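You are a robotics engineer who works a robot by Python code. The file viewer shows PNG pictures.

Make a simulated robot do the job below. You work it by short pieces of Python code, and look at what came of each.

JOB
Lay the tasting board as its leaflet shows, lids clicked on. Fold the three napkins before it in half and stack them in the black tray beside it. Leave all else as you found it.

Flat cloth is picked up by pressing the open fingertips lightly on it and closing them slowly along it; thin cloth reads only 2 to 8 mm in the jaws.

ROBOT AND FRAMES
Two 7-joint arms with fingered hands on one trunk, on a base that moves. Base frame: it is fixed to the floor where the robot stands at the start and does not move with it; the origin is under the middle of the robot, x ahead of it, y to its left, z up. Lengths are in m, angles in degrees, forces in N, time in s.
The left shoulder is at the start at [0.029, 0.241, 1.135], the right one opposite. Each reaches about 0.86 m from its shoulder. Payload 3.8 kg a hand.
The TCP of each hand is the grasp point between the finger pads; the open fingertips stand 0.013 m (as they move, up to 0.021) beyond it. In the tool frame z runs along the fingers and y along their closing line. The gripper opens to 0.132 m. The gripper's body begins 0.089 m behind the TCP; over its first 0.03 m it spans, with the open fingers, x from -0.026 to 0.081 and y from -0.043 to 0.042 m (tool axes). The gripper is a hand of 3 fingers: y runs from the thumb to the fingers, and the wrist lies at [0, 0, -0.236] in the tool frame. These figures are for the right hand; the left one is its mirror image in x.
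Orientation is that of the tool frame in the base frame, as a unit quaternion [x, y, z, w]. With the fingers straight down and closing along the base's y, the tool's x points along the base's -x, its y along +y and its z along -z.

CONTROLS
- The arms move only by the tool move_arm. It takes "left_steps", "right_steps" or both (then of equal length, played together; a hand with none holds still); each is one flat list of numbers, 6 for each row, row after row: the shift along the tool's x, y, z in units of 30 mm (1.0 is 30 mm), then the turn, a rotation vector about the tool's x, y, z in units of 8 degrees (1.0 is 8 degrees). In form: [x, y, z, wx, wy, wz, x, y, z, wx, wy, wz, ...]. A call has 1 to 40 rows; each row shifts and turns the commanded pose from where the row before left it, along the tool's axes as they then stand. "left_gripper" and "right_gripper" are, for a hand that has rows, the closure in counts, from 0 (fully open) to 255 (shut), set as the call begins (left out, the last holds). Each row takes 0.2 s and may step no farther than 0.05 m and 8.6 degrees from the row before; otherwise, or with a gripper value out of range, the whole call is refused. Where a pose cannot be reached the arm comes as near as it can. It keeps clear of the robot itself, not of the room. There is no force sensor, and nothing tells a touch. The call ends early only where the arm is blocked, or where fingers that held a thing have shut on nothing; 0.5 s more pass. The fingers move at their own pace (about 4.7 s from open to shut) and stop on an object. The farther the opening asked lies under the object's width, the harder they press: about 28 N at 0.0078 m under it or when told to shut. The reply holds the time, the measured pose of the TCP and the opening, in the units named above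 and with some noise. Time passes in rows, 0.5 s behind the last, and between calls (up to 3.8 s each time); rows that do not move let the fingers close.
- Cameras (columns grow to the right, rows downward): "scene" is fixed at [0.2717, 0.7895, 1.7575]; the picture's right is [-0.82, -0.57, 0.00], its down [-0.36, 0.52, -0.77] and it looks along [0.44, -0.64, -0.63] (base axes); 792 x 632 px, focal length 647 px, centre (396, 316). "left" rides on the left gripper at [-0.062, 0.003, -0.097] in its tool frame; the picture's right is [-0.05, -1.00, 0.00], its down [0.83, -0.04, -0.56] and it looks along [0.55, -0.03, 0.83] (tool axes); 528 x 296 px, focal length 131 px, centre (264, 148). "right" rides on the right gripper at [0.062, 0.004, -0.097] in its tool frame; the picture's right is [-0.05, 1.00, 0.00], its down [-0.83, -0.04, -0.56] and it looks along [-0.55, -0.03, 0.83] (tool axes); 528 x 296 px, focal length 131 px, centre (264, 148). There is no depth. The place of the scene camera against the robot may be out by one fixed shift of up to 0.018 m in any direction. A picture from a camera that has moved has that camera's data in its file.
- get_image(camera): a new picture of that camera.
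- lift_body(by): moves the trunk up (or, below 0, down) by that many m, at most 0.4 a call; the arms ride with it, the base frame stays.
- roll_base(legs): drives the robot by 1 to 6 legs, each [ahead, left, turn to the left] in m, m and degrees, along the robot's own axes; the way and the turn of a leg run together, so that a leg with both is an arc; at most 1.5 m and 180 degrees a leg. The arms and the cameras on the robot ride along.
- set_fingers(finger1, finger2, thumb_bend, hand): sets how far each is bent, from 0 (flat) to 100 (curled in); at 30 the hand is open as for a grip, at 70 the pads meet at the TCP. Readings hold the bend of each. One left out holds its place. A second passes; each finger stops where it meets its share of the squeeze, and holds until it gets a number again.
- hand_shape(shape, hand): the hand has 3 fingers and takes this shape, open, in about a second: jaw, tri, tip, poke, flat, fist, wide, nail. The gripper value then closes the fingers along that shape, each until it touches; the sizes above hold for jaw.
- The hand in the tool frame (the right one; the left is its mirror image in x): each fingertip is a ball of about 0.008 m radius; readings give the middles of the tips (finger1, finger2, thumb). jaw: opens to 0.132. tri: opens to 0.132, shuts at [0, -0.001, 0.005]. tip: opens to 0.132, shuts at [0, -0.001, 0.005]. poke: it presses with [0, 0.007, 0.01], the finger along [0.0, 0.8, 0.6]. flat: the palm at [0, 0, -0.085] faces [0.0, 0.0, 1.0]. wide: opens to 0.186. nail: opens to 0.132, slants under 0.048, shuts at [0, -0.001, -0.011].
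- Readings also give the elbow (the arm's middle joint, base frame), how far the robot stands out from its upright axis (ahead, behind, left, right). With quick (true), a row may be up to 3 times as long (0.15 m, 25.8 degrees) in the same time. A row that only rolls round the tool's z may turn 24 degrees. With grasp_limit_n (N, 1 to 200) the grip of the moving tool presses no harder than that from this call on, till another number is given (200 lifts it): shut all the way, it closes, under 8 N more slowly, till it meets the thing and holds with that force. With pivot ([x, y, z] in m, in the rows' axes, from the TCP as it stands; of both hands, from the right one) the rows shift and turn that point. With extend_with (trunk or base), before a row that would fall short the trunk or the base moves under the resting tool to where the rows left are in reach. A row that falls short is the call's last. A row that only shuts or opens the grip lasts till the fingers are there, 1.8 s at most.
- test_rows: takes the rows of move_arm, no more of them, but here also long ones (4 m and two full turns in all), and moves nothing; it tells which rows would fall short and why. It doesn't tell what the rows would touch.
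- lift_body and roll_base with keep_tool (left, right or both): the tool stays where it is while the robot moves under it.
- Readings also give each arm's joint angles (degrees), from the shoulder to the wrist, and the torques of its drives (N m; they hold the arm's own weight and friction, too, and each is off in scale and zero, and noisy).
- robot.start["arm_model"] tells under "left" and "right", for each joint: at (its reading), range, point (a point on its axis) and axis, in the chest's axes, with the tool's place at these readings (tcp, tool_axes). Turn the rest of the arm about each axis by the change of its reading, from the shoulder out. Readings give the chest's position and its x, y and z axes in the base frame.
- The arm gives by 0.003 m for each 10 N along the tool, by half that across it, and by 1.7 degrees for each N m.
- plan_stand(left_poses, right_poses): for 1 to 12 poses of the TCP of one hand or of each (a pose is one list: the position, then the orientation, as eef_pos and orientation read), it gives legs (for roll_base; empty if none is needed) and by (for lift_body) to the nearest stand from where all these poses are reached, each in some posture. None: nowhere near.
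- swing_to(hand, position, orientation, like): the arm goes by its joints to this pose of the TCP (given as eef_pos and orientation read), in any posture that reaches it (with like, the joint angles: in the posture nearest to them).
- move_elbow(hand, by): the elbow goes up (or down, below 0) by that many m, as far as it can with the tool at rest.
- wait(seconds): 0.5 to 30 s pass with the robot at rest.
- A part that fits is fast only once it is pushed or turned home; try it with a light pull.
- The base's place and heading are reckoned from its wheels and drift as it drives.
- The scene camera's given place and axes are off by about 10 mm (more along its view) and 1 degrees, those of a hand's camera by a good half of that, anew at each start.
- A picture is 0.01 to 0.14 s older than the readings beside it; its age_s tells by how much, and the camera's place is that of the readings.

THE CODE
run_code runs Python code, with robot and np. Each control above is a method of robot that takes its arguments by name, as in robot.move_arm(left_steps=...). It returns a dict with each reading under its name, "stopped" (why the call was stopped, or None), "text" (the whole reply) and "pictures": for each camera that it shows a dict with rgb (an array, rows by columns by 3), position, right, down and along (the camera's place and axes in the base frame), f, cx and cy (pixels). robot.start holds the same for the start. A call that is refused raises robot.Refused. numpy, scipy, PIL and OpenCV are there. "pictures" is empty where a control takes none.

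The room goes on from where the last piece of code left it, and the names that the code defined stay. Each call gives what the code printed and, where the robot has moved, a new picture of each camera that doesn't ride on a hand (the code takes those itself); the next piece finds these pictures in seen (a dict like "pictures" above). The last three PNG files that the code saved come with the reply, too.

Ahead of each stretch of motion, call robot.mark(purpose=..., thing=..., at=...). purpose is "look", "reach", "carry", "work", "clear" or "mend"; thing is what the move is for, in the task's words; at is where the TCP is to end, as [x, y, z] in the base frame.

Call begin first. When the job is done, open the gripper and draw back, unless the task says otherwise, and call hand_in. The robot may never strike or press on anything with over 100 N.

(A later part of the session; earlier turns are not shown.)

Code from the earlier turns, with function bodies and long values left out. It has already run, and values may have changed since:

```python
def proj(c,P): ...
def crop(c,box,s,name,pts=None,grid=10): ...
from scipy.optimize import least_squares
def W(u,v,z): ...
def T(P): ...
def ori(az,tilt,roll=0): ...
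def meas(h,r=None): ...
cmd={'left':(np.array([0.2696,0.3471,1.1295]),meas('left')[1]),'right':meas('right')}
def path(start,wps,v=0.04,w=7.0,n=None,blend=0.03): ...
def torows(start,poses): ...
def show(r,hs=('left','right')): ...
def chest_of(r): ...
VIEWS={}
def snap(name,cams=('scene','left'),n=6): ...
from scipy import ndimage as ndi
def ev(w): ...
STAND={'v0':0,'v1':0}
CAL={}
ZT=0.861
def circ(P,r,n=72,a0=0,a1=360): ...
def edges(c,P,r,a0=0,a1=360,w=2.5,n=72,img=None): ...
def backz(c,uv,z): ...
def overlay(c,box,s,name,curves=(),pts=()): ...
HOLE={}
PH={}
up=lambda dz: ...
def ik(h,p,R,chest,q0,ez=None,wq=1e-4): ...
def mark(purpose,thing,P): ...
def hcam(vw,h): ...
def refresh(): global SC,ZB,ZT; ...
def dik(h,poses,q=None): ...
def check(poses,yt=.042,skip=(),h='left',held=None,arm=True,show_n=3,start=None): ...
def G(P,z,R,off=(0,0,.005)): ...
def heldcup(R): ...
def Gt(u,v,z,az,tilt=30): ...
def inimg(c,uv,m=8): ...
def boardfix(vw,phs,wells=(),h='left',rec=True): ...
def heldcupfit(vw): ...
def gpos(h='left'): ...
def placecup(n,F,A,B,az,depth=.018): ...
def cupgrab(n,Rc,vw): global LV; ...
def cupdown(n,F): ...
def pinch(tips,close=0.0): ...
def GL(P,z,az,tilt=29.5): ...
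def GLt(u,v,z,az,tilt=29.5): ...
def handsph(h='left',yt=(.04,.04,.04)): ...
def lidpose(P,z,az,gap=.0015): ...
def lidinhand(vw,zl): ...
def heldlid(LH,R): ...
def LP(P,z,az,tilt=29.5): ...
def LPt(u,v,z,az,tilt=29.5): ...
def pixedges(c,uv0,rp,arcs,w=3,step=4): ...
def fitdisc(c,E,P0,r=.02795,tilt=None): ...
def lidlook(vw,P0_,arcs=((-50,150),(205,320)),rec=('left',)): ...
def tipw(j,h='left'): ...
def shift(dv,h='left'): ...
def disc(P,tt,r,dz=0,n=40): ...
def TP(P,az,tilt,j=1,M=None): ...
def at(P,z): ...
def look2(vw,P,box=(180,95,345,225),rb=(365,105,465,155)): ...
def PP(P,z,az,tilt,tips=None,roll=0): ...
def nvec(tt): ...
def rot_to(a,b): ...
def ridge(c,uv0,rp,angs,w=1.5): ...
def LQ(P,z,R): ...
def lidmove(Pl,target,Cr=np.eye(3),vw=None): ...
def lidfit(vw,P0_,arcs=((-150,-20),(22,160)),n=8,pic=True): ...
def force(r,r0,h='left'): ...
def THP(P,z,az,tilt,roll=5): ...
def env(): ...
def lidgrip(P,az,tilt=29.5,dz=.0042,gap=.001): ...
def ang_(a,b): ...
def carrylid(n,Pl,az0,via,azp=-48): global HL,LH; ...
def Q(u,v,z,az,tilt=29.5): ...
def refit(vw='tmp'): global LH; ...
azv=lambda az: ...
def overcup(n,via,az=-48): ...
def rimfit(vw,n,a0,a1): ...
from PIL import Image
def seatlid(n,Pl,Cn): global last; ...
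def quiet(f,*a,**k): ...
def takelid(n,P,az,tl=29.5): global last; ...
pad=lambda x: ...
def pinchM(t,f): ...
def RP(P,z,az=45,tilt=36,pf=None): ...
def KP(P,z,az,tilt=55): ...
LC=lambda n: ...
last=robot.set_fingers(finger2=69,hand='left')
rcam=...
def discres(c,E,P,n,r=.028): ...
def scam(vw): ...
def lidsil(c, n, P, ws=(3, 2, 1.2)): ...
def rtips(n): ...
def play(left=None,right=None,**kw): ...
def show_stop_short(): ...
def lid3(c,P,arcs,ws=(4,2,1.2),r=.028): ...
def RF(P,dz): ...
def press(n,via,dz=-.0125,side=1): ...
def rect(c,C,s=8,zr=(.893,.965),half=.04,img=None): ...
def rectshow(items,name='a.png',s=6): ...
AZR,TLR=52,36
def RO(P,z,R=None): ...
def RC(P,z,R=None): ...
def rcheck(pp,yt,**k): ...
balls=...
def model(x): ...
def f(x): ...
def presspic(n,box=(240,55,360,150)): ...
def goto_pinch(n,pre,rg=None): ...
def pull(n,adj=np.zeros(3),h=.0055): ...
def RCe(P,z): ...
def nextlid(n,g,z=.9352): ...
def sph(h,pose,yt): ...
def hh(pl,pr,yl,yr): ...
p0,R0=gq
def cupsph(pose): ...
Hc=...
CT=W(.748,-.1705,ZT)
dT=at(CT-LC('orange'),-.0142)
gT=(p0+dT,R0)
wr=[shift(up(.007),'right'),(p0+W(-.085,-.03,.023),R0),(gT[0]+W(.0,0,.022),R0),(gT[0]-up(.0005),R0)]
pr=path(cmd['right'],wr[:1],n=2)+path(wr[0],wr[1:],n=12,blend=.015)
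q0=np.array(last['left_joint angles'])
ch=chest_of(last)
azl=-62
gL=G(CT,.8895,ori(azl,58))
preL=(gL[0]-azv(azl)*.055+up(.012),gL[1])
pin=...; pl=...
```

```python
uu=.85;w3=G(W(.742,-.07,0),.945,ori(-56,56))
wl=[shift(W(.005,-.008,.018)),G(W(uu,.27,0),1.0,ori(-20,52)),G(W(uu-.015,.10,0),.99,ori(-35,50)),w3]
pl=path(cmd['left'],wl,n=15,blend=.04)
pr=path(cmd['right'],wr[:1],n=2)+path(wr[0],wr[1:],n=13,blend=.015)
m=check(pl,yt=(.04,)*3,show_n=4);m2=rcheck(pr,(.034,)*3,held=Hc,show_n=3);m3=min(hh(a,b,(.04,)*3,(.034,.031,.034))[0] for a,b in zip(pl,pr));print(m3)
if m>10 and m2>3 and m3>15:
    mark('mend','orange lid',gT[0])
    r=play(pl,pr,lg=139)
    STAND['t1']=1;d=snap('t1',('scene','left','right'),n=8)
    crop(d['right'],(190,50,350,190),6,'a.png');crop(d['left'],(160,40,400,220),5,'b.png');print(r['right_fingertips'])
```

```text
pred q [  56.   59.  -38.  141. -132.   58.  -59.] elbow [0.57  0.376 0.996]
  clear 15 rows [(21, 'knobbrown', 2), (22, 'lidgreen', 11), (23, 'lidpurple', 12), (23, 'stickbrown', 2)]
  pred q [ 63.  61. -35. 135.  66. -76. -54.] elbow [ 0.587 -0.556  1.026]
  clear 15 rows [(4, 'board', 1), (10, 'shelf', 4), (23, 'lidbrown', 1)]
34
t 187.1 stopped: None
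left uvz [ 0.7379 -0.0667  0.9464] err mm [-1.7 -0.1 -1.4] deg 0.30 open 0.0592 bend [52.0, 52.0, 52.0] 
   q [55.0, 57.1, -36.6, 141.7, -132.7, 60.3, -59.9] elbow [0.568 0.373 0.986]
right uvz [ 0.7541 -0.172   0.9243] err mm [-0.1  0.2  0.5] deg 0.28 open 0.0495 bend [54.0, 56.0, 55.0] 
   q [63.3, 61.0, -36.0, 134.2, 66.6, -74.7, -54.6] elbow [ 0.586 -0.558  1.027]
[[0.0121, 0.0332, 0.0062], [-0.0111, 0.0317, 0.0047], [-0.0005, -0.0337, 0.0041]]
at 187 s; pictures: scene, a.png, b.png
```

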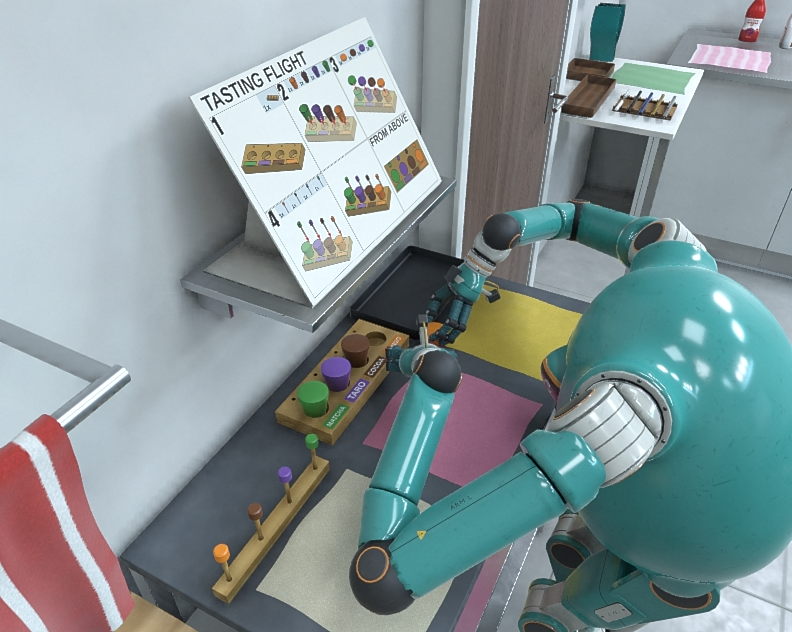

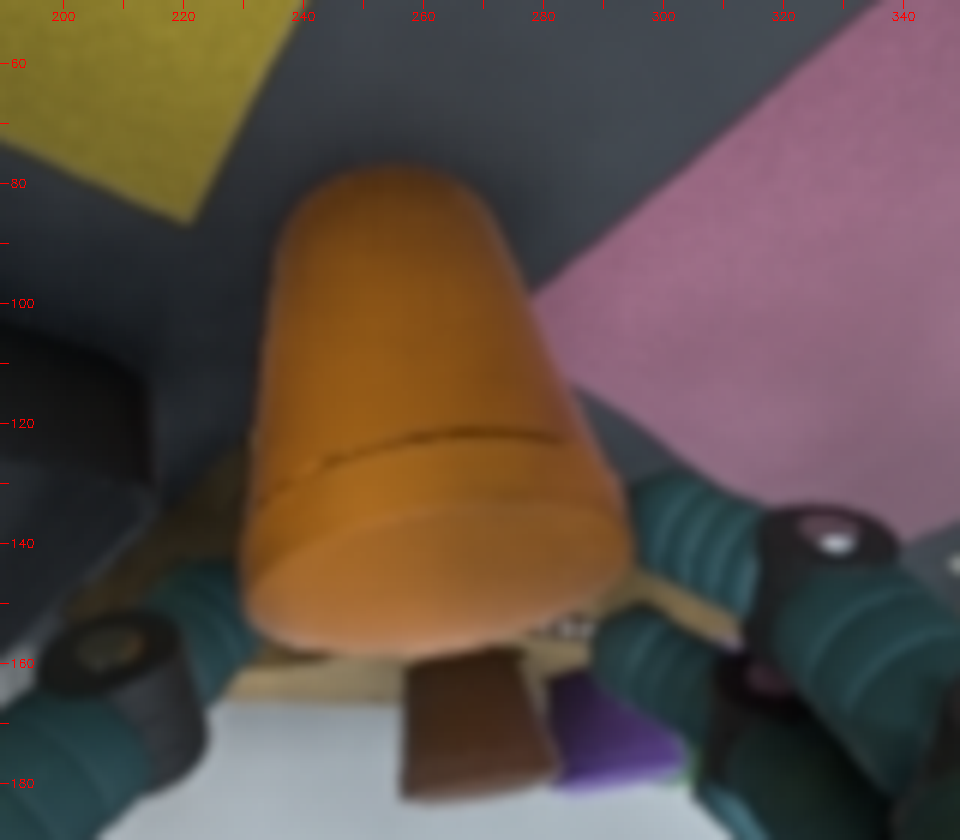

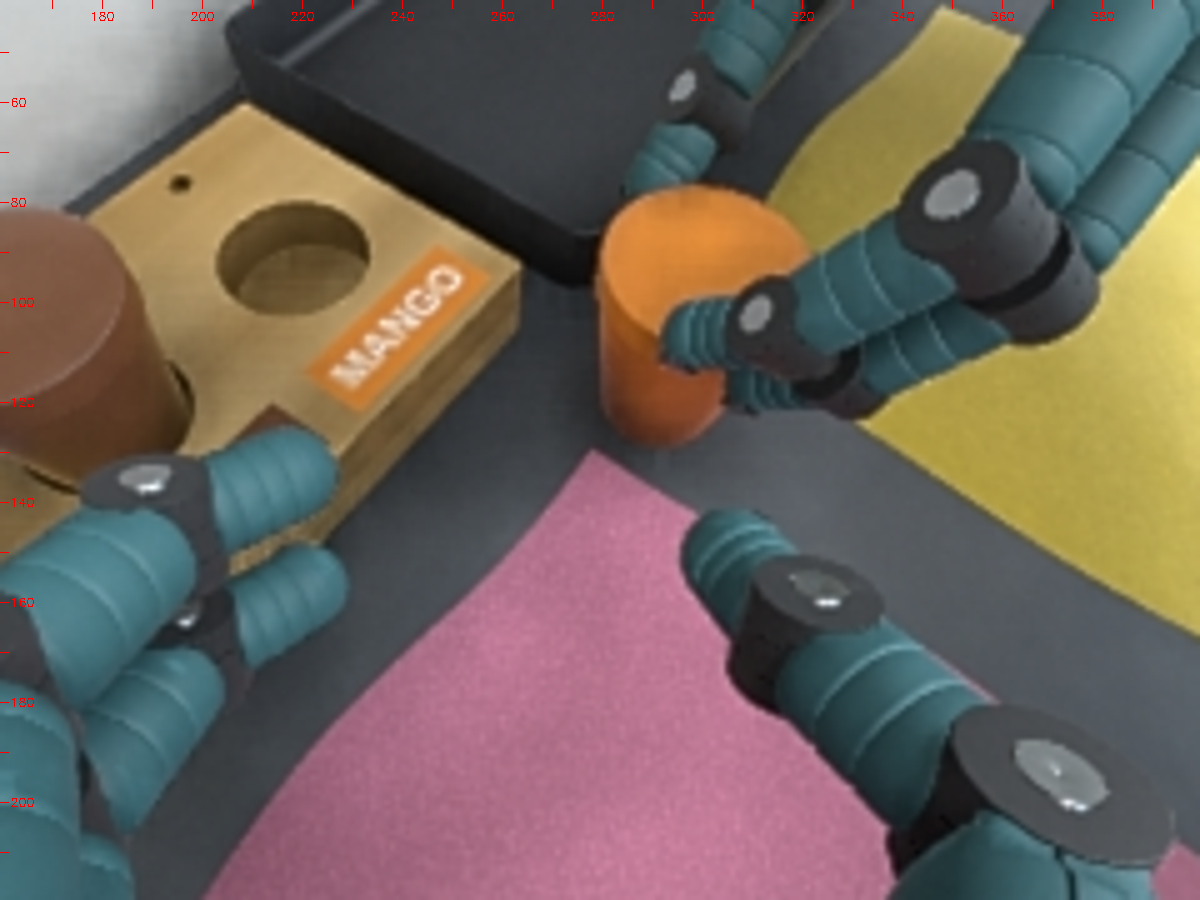

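```python
c=hcam('t1','left');P=at(CT,.925)
P1,e_,E=lid3(c,P,((-100,90),),ws=(3,2,1.2));print((T(P1-P)*1000).round(1),e_)
Pz=P.copy()
for w_ in (3,1.5):
    E=edges(c,Pz,.028,-110,40,w_,40);X=backz(c,E,Pz[2]);s_=least_squares(lambda x:(np.linalg.norm(X[:,:2]-x,axis=1)-.028)*1000,Pz[:2],loss='cauchy',f_scale=.4,x_scale=.001);Pz[:2]=s_.x
print((T(Pz-P)*1000).round(1),np.median(np.abs(s_.fun)))
overlay(c,(180,40,380,160),6.5,'a.png',[circ(Pz,.028,36),circ(at(Pz,ZT),.0175,24),circ(HOLE['orange'],.0225,24)]+balls(c),[CAL['P']['pFR'],PH['orange']]);
```

```text
[1.1 0.2 0.2] 0.18753710925206377
[1.2 0.1 0. ] 0.207573985910859
at 187 s; pictures: a.png
```

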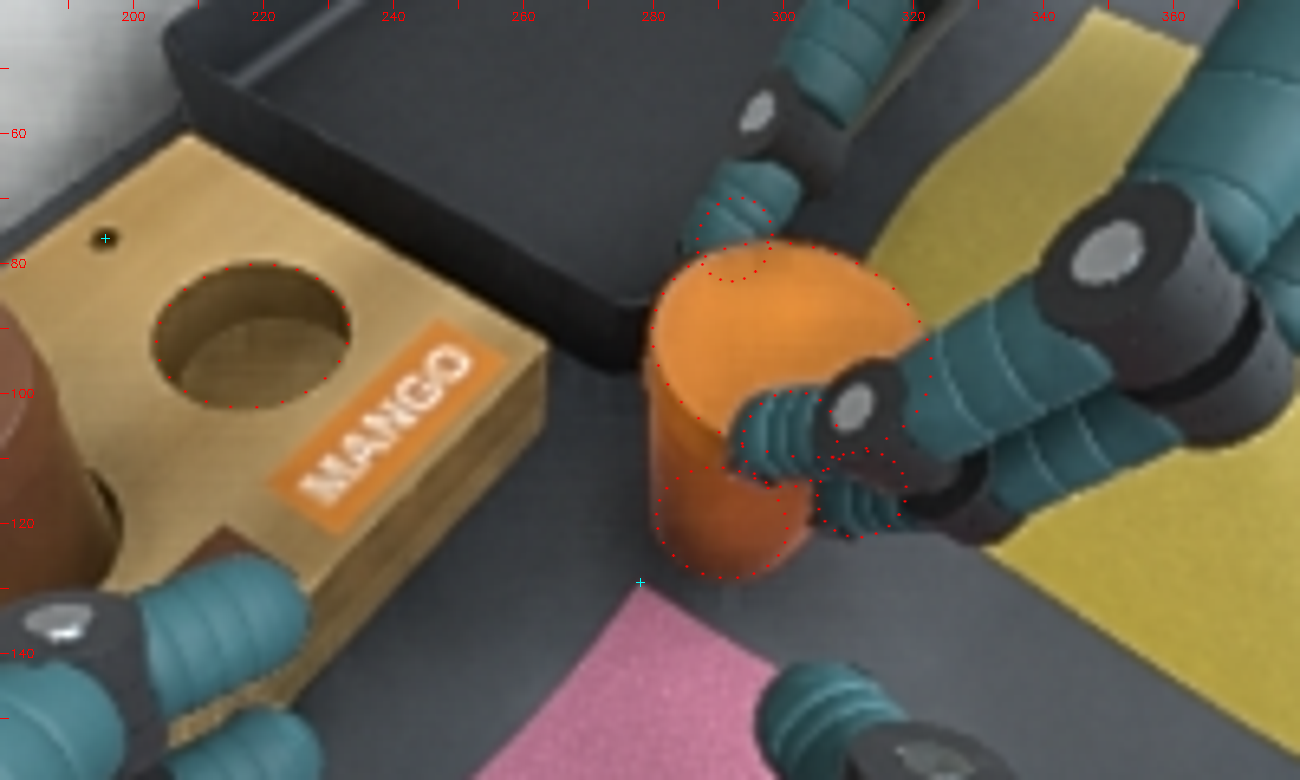

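```python
CT=at(Pz,ZT);eL=W(-.0015,0,-.001)
gL=G(CT-eL,.891-eL[2],ori(azl,58));preL=(gL[0]-azv(azl)*.055+up(.014),gL[1])
mark('mend','orange cup',gL[0])
last=robot.move_elbow(hand='left',by=.055);show(last,['left'])
pl=path(cmd['left'],[preL,(gL[0]-azv(azl)*.018+up(.002),gL[1]),gL],v=.025,blend=.015)
m=check(pl,yt=(.039,)*3,show_n=4);m3=[hh((a[0]+eL,a[1]),meas('right'),(.039,)*3,(.034,.031,.034))[0] for a in pl];print(m3)
if m>5 and min(m3)>6 and not last['stopped']:
    r=play(pl);STAND['t2']=1;d=snap('t2',('scene','left','right'),n=8)
    crop(d['right'],(190,50,350,190),6,'a.png');c=hcam('t2','left');overlay(c,(180,70,380,220),6,'b.png',balls(c,'left')+[circ(at(CT,.891),.0225,30)])
```

```text
t 188.0 stopped: None
left uvz [ 0.7378 -0.0662  0.9457] err mm [-1.9  0.4 -2.1] deg 0.37 open 0.0592 bend [52.0, 52.0, 52.0] 
   q [63.6, 64.8, -47.8, 142.1, -135.7, 52.3, -50.7] elbow [0.58  0.388 1.037]
  pred q [  66.   45.  -57.  128. -146.   51.  -56.] elbow [0.619 0.303 0.971]
  clear 7 rows [(8, 'board', 7), (51, 'lidbrown', 1), (55, 'cupbrown', 1), (68, 'lidpurple', 1)]
[31, 24, 16, 13, 13, 14, 9]
t 189.8 stopped: None
left uvz [ 0.747  -0.1659  0.8922] err mm [-1.7  0.8 -2.4] deg 0.31 open 0.0592 bend [52.0, 52.0, 52.0] 
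   q [65.9, 45.3, -57.9, 128.3, -145.8, 50.5, -55.6] elbow [0.62  0.305 0.972]
at 190 s; pictures: scene, a.png, b.png
```

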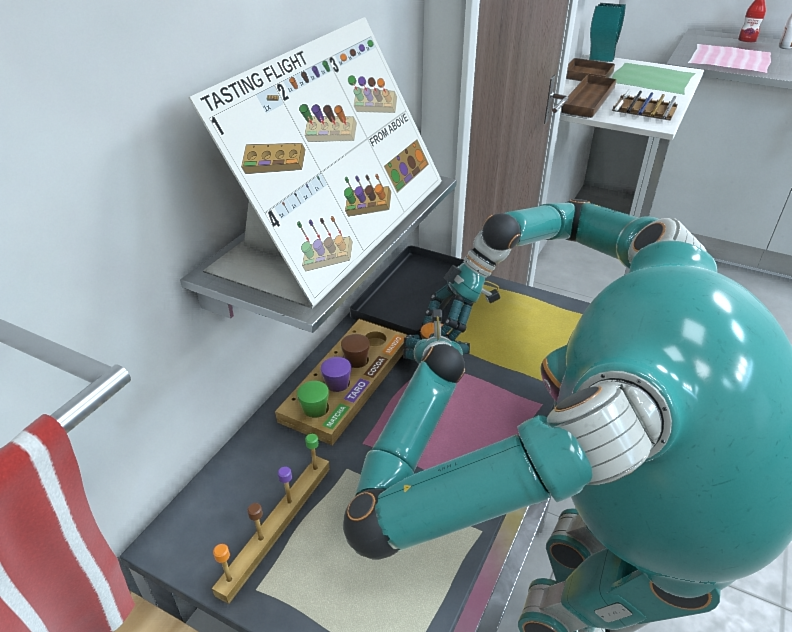

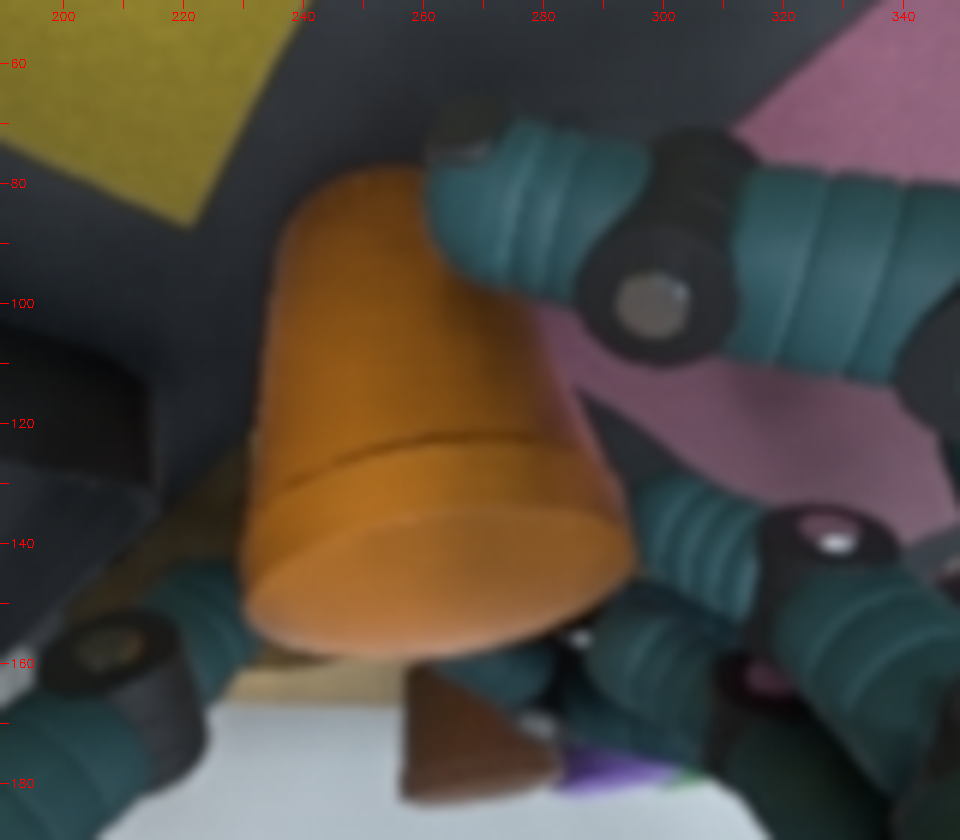

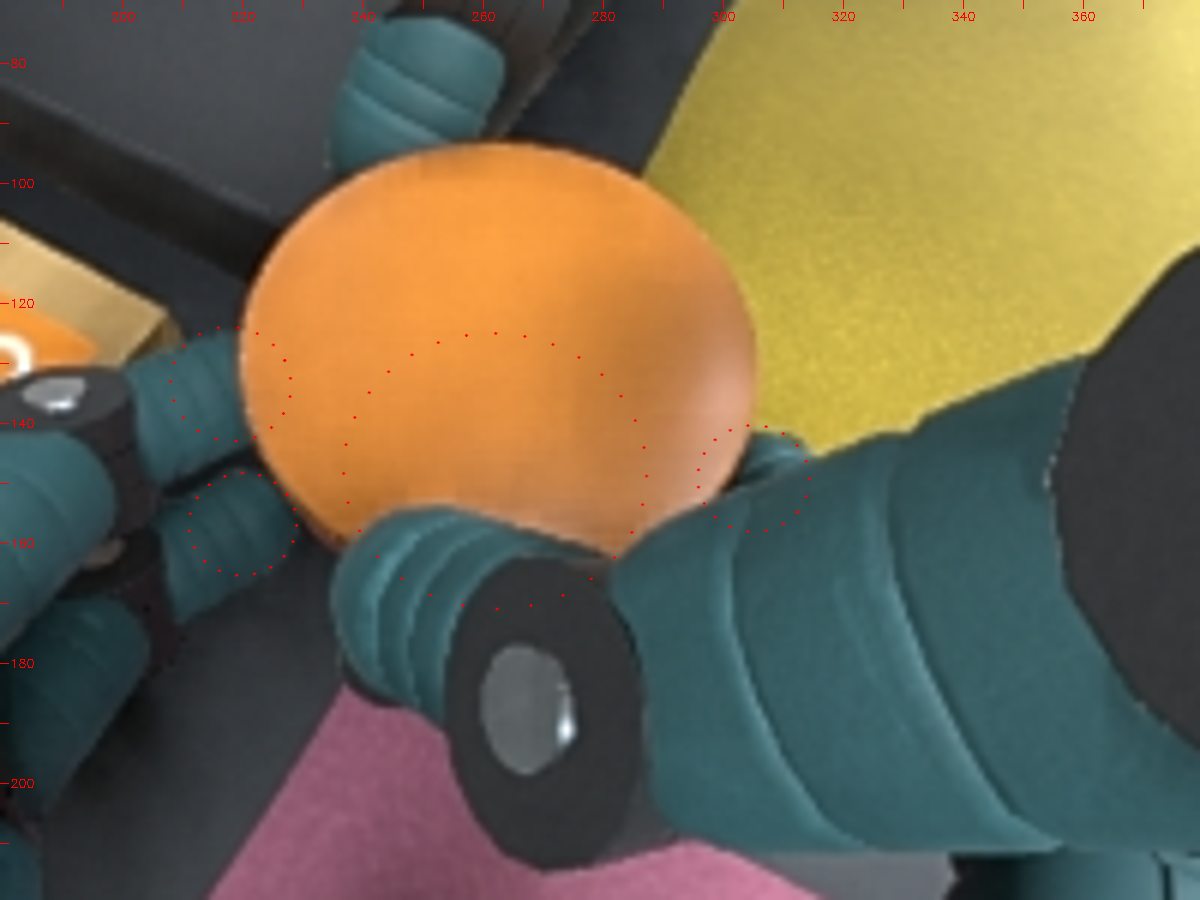

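```python
mark('work','orange lid',cmd['right'][0]+up(.008))
r0=play([cmd['left']]*4,[cmd['right']]*4,lg=255,rg=164,grasp_limit_n=16);print(r0['left_fingertips'],r0['right_fingertips']);gR=cmd['right']
snap('t3',('left','right'),n=6);STAND['t3']=1
r=play(None,path(gR,[shift(up(.008),'right')],n=4));print('F right',force(r,r0,'right'),'F left',force(r,r0,'left'),'left moved',(T(meas('left')[0]-meas('left',r0)[0])*1000).round(1),r['left_fingertips'],r['right_fingertips'])
snap('t4',('left','right'),n=6);STAND['t4']=1
Image.fromarray(np.hstack([crop(VIEWS[v_]['right'],(200,55,330,175),6,'a.png') for v_ in ('t3','t4')])).save('a.png')
Image.fromarray(np.hstack([crop(VIEWS[v_]['left'],(200,70,330,190),6,'b.png') for v_ in ('t3','t4')])).save('b.png')
```

```text
t 191.9 stopped: None
left uvz [ 0.7468 -0.166   0.8921] err mm [-1.9  0.7 -2.5] deg 0.31 open 0.0387 bend [57.0, 59.0, 59.0] 
   q [65.9, 45.2, -57.9, 128.3, -145.9, 50.7, -55.5] elbow [0.62  0.304 0.972]
right uvz [ 0.7542 -0.1718  0.924 ] err mm [0.  0.3 0.2] deg 0.28 open 0.0483 bend [54.0, 57.0, 55.0] 
   q [63.4, 61.0, -36.0, 134.2, 66.6, -74.8, -54.5] elbow [ 0.586 -0.558  1.027]
[[-0.012, 0.0302, 0.0053], [0.0121, 0.0263, 0.0047], [0.0005, -0.0285, 0.0038]] [[0.0121, 0.0332, 0.0062], [-0.0123, 0.0287, 0.0059], [0.0001, -0.0337, 0.0043]]
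t 193.1 stopped: None
right uvz [ 0.7543 -0.1714  0.932 ] err mm [0.2 0.7 0.2] deg 0.42 open 0.0467 bend [55.0, 58.0, 56.0] 
   q [64.4, 61.2, -35.4, 134.3, 67.8, -75.5, -54.1] elbow [ 0.59  -0.557  1.031]
F right [-0.   1.3 -1. ] F left [ 1.4 -1.   1.4] left moved [0.1 0.1 0. ] [[-0.012, 0.0302, 0.0053], [0.0118, 0.0269, 0.0047], [0.0005, -0.0285, 0.0038]] [[0.0127, 0.0334, 0.0049], [-0.0123, 0.0292, 0.0042], [0.0001, -0.0337, 0.0043]]
at 193 s; pictures: scene, a.png, b.png
```

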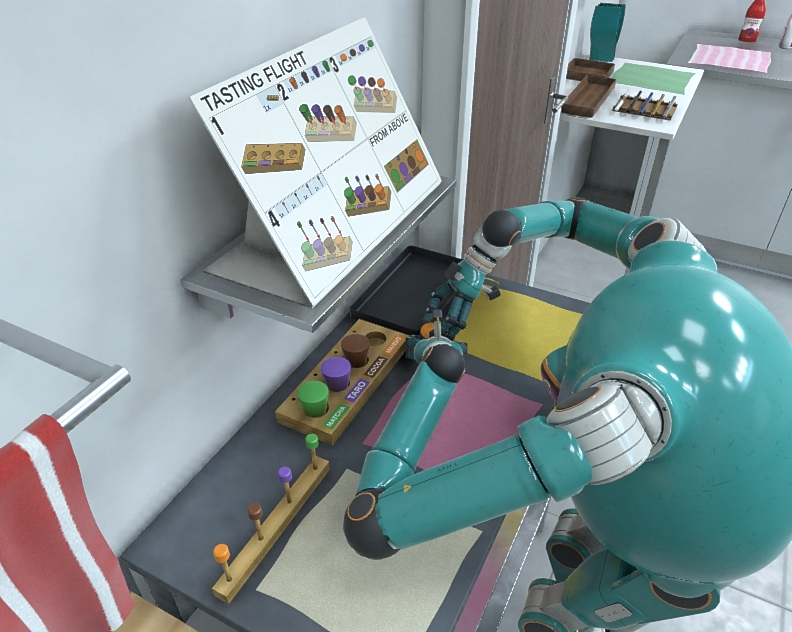

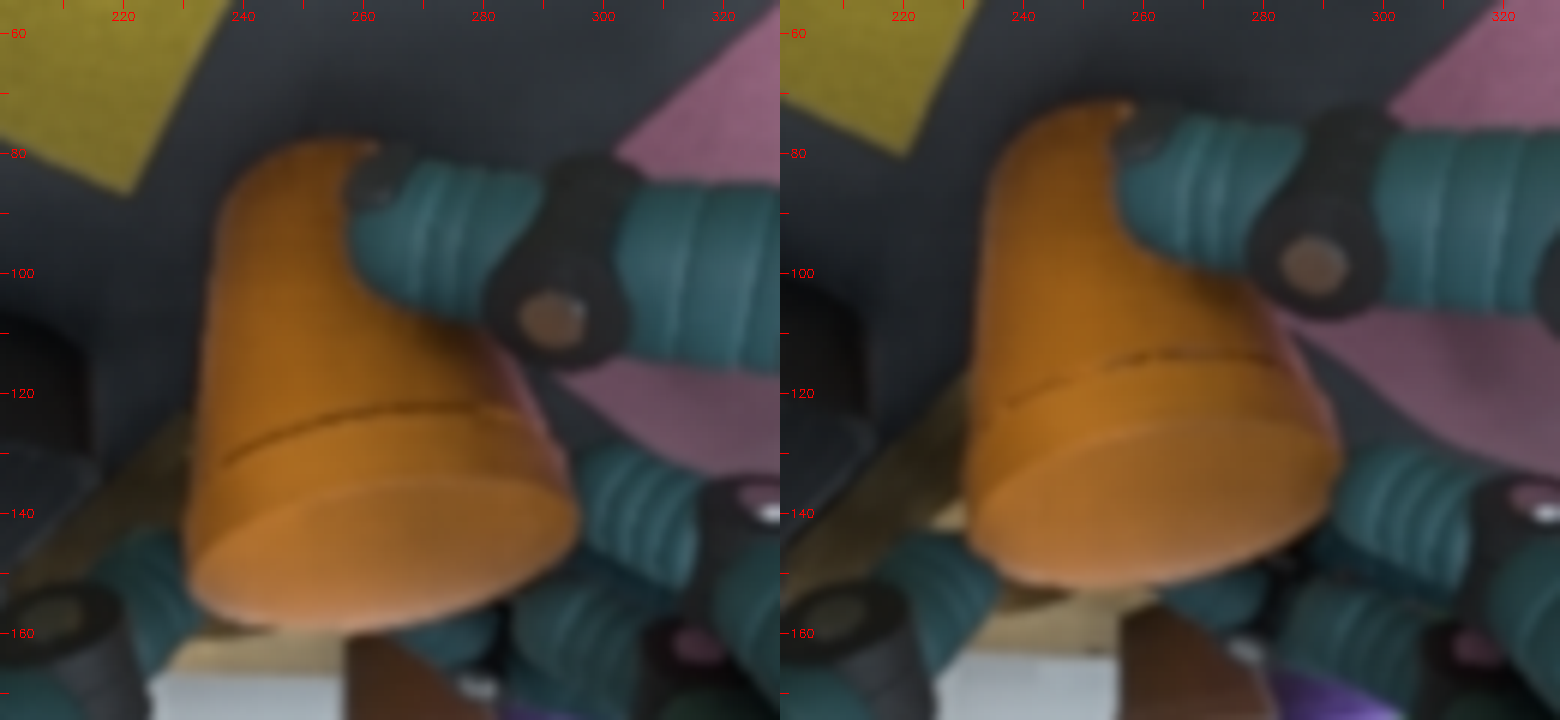

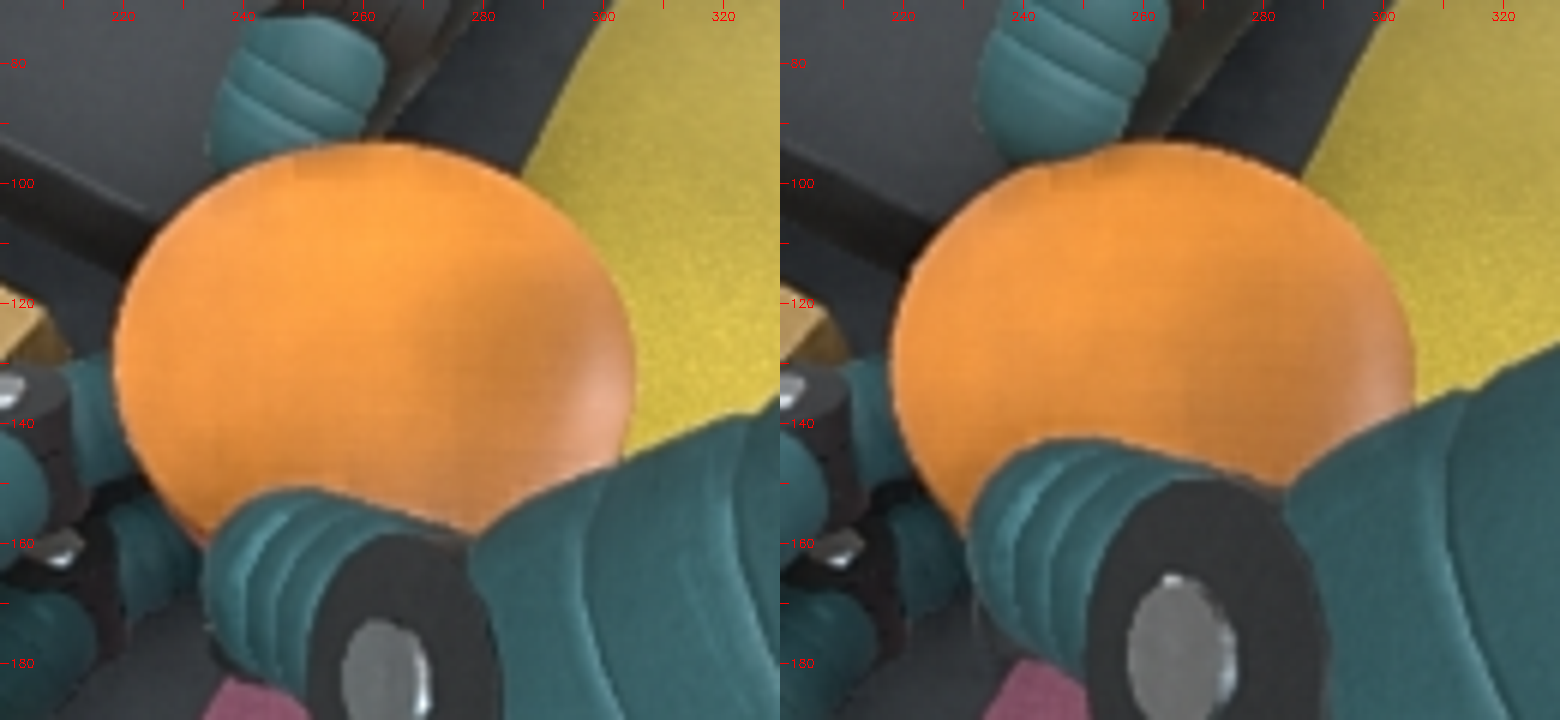

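```python
def topedge(c,P,arcs,ws=(3,1.5),tl=(0,0),img=None):
    return np.vstack([edges(c,P,.028,a0,a1,ws[-1],int((a1-a0)/3),img) for a0,a1 in arcs])
def tiltfit(c,E,P,r=.028):
    def f(x):
        n=W(np.radians(x[3]),np.radians(x[4]),1);n/=np.linalg.norm(n);return discres(c,E,P+W(*x[:3])/1000,n,r)
    s=least_squares(f,np.zeros(5),loss='cauchy',f_scale=.4);return s.x.round(1),np.median(np.abs(s.fun)).round(2)
def ridge(c,P,a0,a1,w=2.5):
    X=circ(P,.0275,int((a1-a0)/4),a0,a1);uv=proj(c,X);im=c['rgb'].astype(np.float32).mean(2);ts=np.arange(-w,w+.01,.125);o=[]
    for u,v in uv:
        pf=ndi.map_coordinates(im,[v+ts,u+0*ts],order=3);g=ndi.map_coordinates(im,[v+ts+.7,u+0*ts],order=3)-ndi.map_coordinates(im,[v+ts-.7,u+0*ts],order=3);j=g.argmax()
        if 0<j<len(ts)-1:o.append((u,v+ts[j]))
    return np.array(o)
A=[]
for vw,P in (('q0_green',at(LC('green'),.938)),('q0_purple',at(LC('purple'),.938)),('q0_brown',at(LC('brown'),.938)),('q0_orange',at(LC('orange'),.938)),('t4',at(CT,.9245))):
    c=rcam(vw);Ef=edges(c,P,.028,AZR-95,AZR+(95 if vw!='t4' else 60),3,60);En=ridge(c,P,AZR+180-55,AZR+180+55);E=np.vstack([Ef,En])
    print(vw,tiltfit(c,E,P));A.append(crop(c,(222,108,302,166),7,'a.png',E))
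A.append(0*A[0]);Image.fromarray(np.vstack([np.hstack(A[:3]),np.hstack(A[3:])])).save('a.png')
c=hcam('t4','left');P=at(CT,.925);E=edges(c,P,.028,-160,60,2,80);print('left',tiltfit(c,E,P))
```

```text
q0_green (array([ 1.1,  0.8, -1.2, -0.9, -1.4]), np.float64(0.39))
q0_purple (array([ 1. ,  1.1, -1.1, -0.7, -1.7]), np.float64(0.29))
q0_brown (array([ 1.3, -0.6, -1.2, -0.4, -1.9]), np.float64(0.27))
q0_orange (array([-0.6,  0.6,  0.1, -0.2, -1.3]), np.float64(0.36))
t4 (array([-0.9,  1.1,  0.2, -1.9, -0.5]), np.float64(0.28))
left (array([-0.2,  2.2,  0.7, -0. ,  0.7]), np.float64(0.1))
at 193 s; pictures: a.png
```

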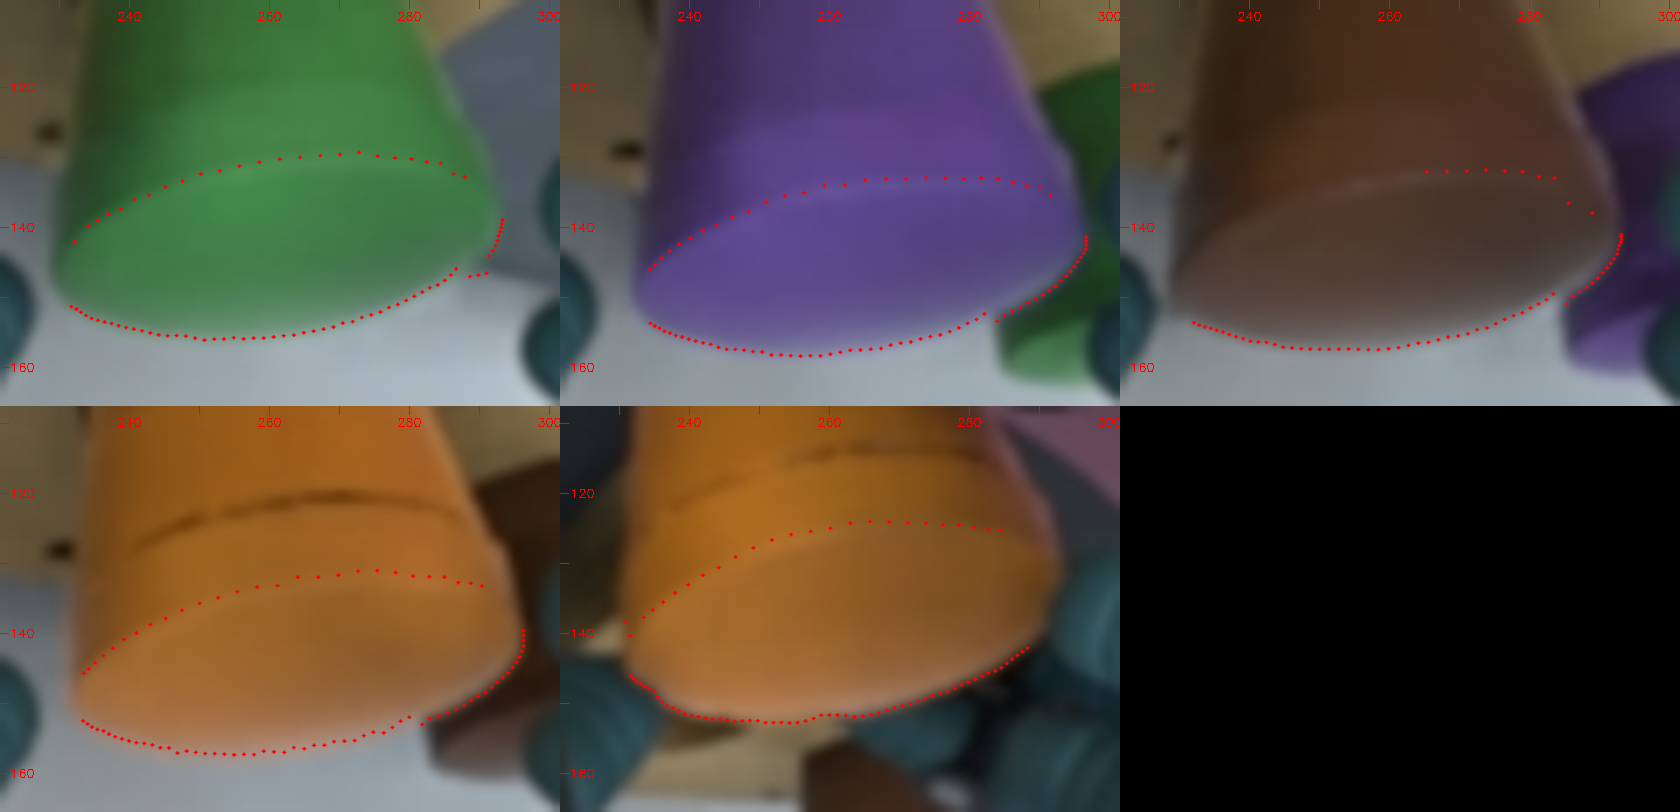

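```python
g=(gR[0]-up(.0012)+W(0,.0008,0),gR[1])
r=play(None,[cmd['right']]+path(cmd['right'],[g],n=3),rg=140)
r0=play(None,[g]*4,rg=184,grasp_limit_n=26);print(r0['right_fingertips']);gR=g
snap('t5',('left','right'),n=6);STAND['t5']=1
def pullstep(dz,vw,prev):
    r=play(None,path(cmd['right'],[shift(up(dz),'right')],n=3));print('F right',force(r,r0,'right'),'F left',force(r,r0,'left'),'left moved',(T(meas('left')[0]-meas('left',r0)[0])*1000).round(1),r['left_fingertips'],r['right_fingertips'])
    snap(vw,('left','right'),n=6);STAND[vw]=1
    Image.fromarray(np.hstack([crop(VIEWS[v_]['right'],(200,55,330,175),6,'a.png') for v_ in (prev,vw)])).save('a.png')
    Image.fromarray(np.hstack([crop(VIEWS[v_]['left'],(200,70,330,190),6,'b.png') for v_ in (prev,vw)])).save('b.png')
pullstep(.006,'t6','t5')
```

```text
t 195.2 stopped: None
right uvz [ 0.7544 -0.1709  0.9225] err mm [ 0.2  0.4 -0.1] deg 0.42 open 0.0587 bend [52.0, 52.0, 52.0] 
   q [63.4, 60.8, -36.2, 134.1, 66.3, -74.8, -54.5] elbow [ 0.587 -0.557  1.026]
t 196.5 stopped: None
right uvz [ 0.7548 -0.171   0.9222] err mm [ 0.6  0.4 -0.4] deg 0.32 open 0.0457 bend [54.0, 60.0, 56.0] 
   q [63.4, 60.8, -36.2, 134.0, 66.2, -74.7, -54.5] elbow [ 0.587 -0.557  1.026]
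[[0.0114, 0.0341, 0.0047], [-0.012, 0.0255, 0.0037], [-0.0001, -0.0304, 0.003]]
t 197.4 stopped: None
right uvz [ 0.7545 -0.1707  0.9289] err mm [0.3 0.6 0.3] deg 0.42 open 0.0457 bend [54.0, 60.0, 56.0] 
   q [64.2, 61.0, -35.8, 134.1, 67.3, -75.2, -54.3] elbow [ 0.589 -0.557  1.03 ]
F right [-3.1 -0.1 -0.1] F left [0.5 3.4 0.7] left moved [ 0.5  0.2 -0.1] [[-0.012, 0.0302, 0.0053], [0.0116, 0.0271, 0.0043], [0.0005, -0.0285, 0.0038]] [[0.0114, 0.0341, 0.0047], [-0.012, 0.0255, 0.0037], [-0.0001, -0.0304, 0.003]]
at 197 s; pictures: scene, a.png, b.png
```

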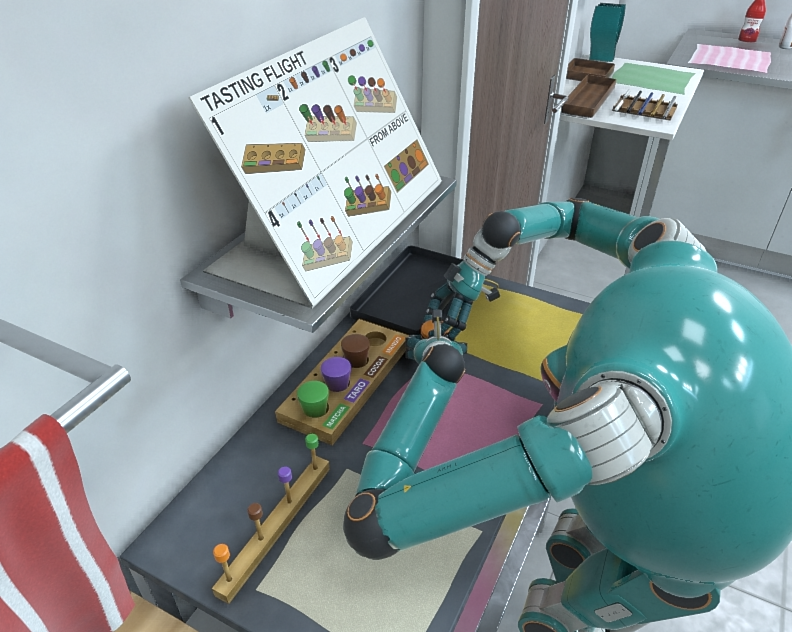

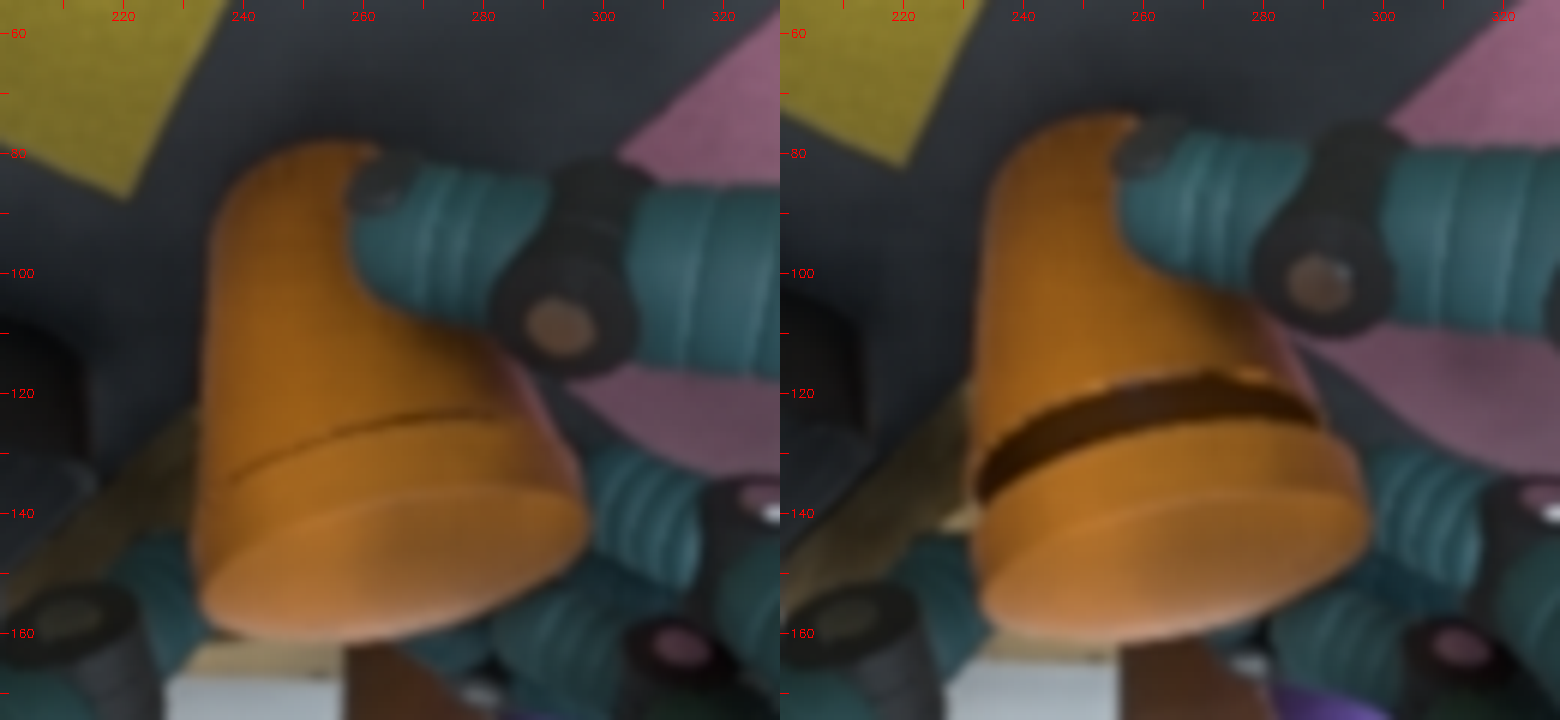

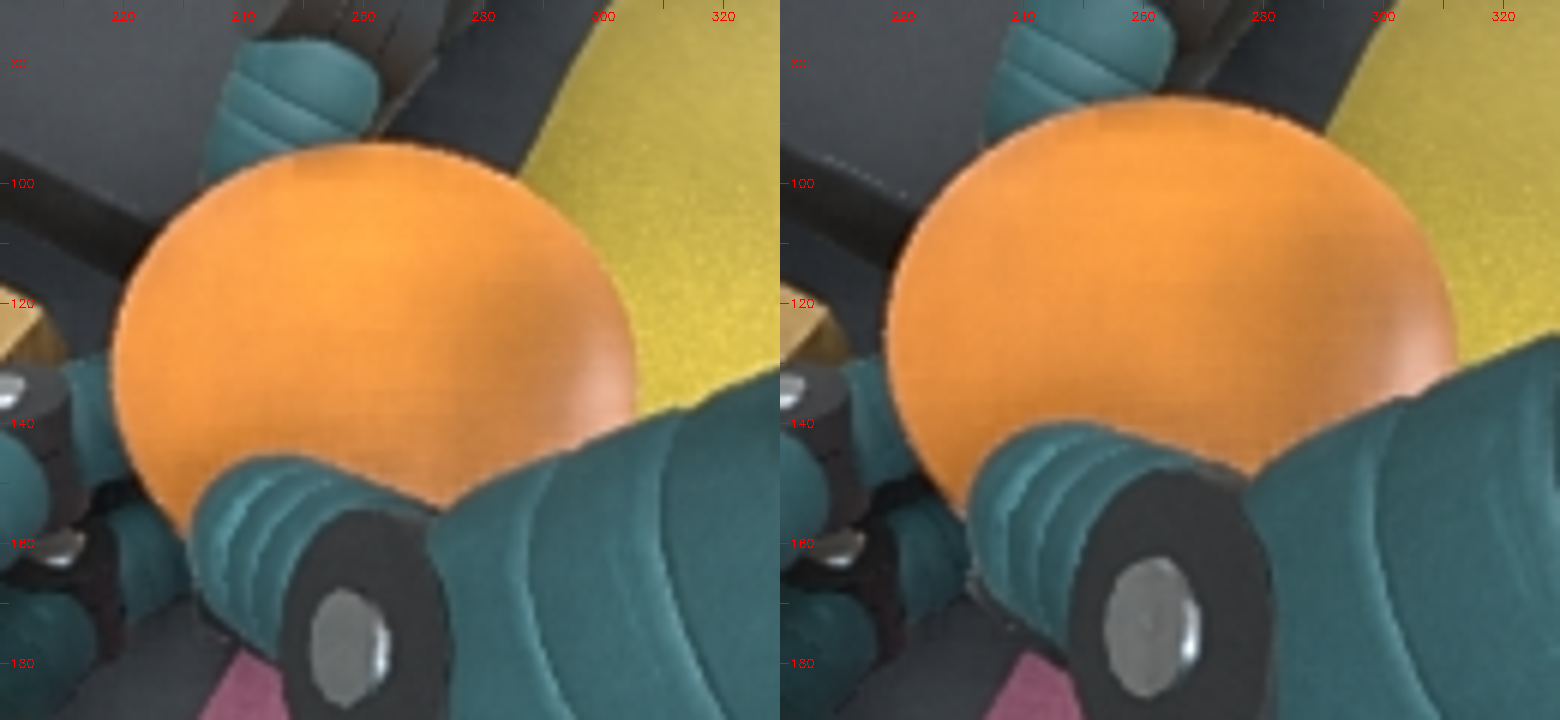

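```python
mark('mend','orange lid',cmd['right'][0]+up(.014))
r=play(None,path(cmd['right'],[shift(up(.014),'right')],n=3));print(r['right_fingertips'])
snap('t7',('left','right'),n=12);STAND['t7']=1
cl=hcam('t7','left');cr=rcam('t7')
c4=hcam('t4','left');E=edges(c4,at(CT,.925),.028,-160,60,2,80);x4,_=tiltfit(c4,E,at(CT,.925));P4=at(CT,.925)+W(*x4[:3])/1000
overlay(cr,(200,45,330,175),9,'a.png',[circ(at(P4,.9165),.0262,48),circ(P4+up(.0205),.028,36)]);overlay(cl,(195,45,345,200),7.5,'b.png',[circ(at(P4,.9165),.0262,48),circ(P4+up(.0205),.028,36)]);
```

```text
t 198.3 stopped: None
right uvz [ 0.7547 -0.1709  0.9428] err mm [0.5 0.4 0.2] deg 0.28 open 0.0457 bend [54.0, 60.0, 56.0] 
   q [66.0, 61.3, -34.8, 134.2, 69.4, -76.5, -53.6] elbow [ 0.594 -0.555  1.038]
[[0.0114, 0.0341, 0.0047], [-0.012, 0.0255, 0.0037], [-0.0001, -0.0304, 0.003]]
at 198 s; pictures: scene, a.png, b.png
```

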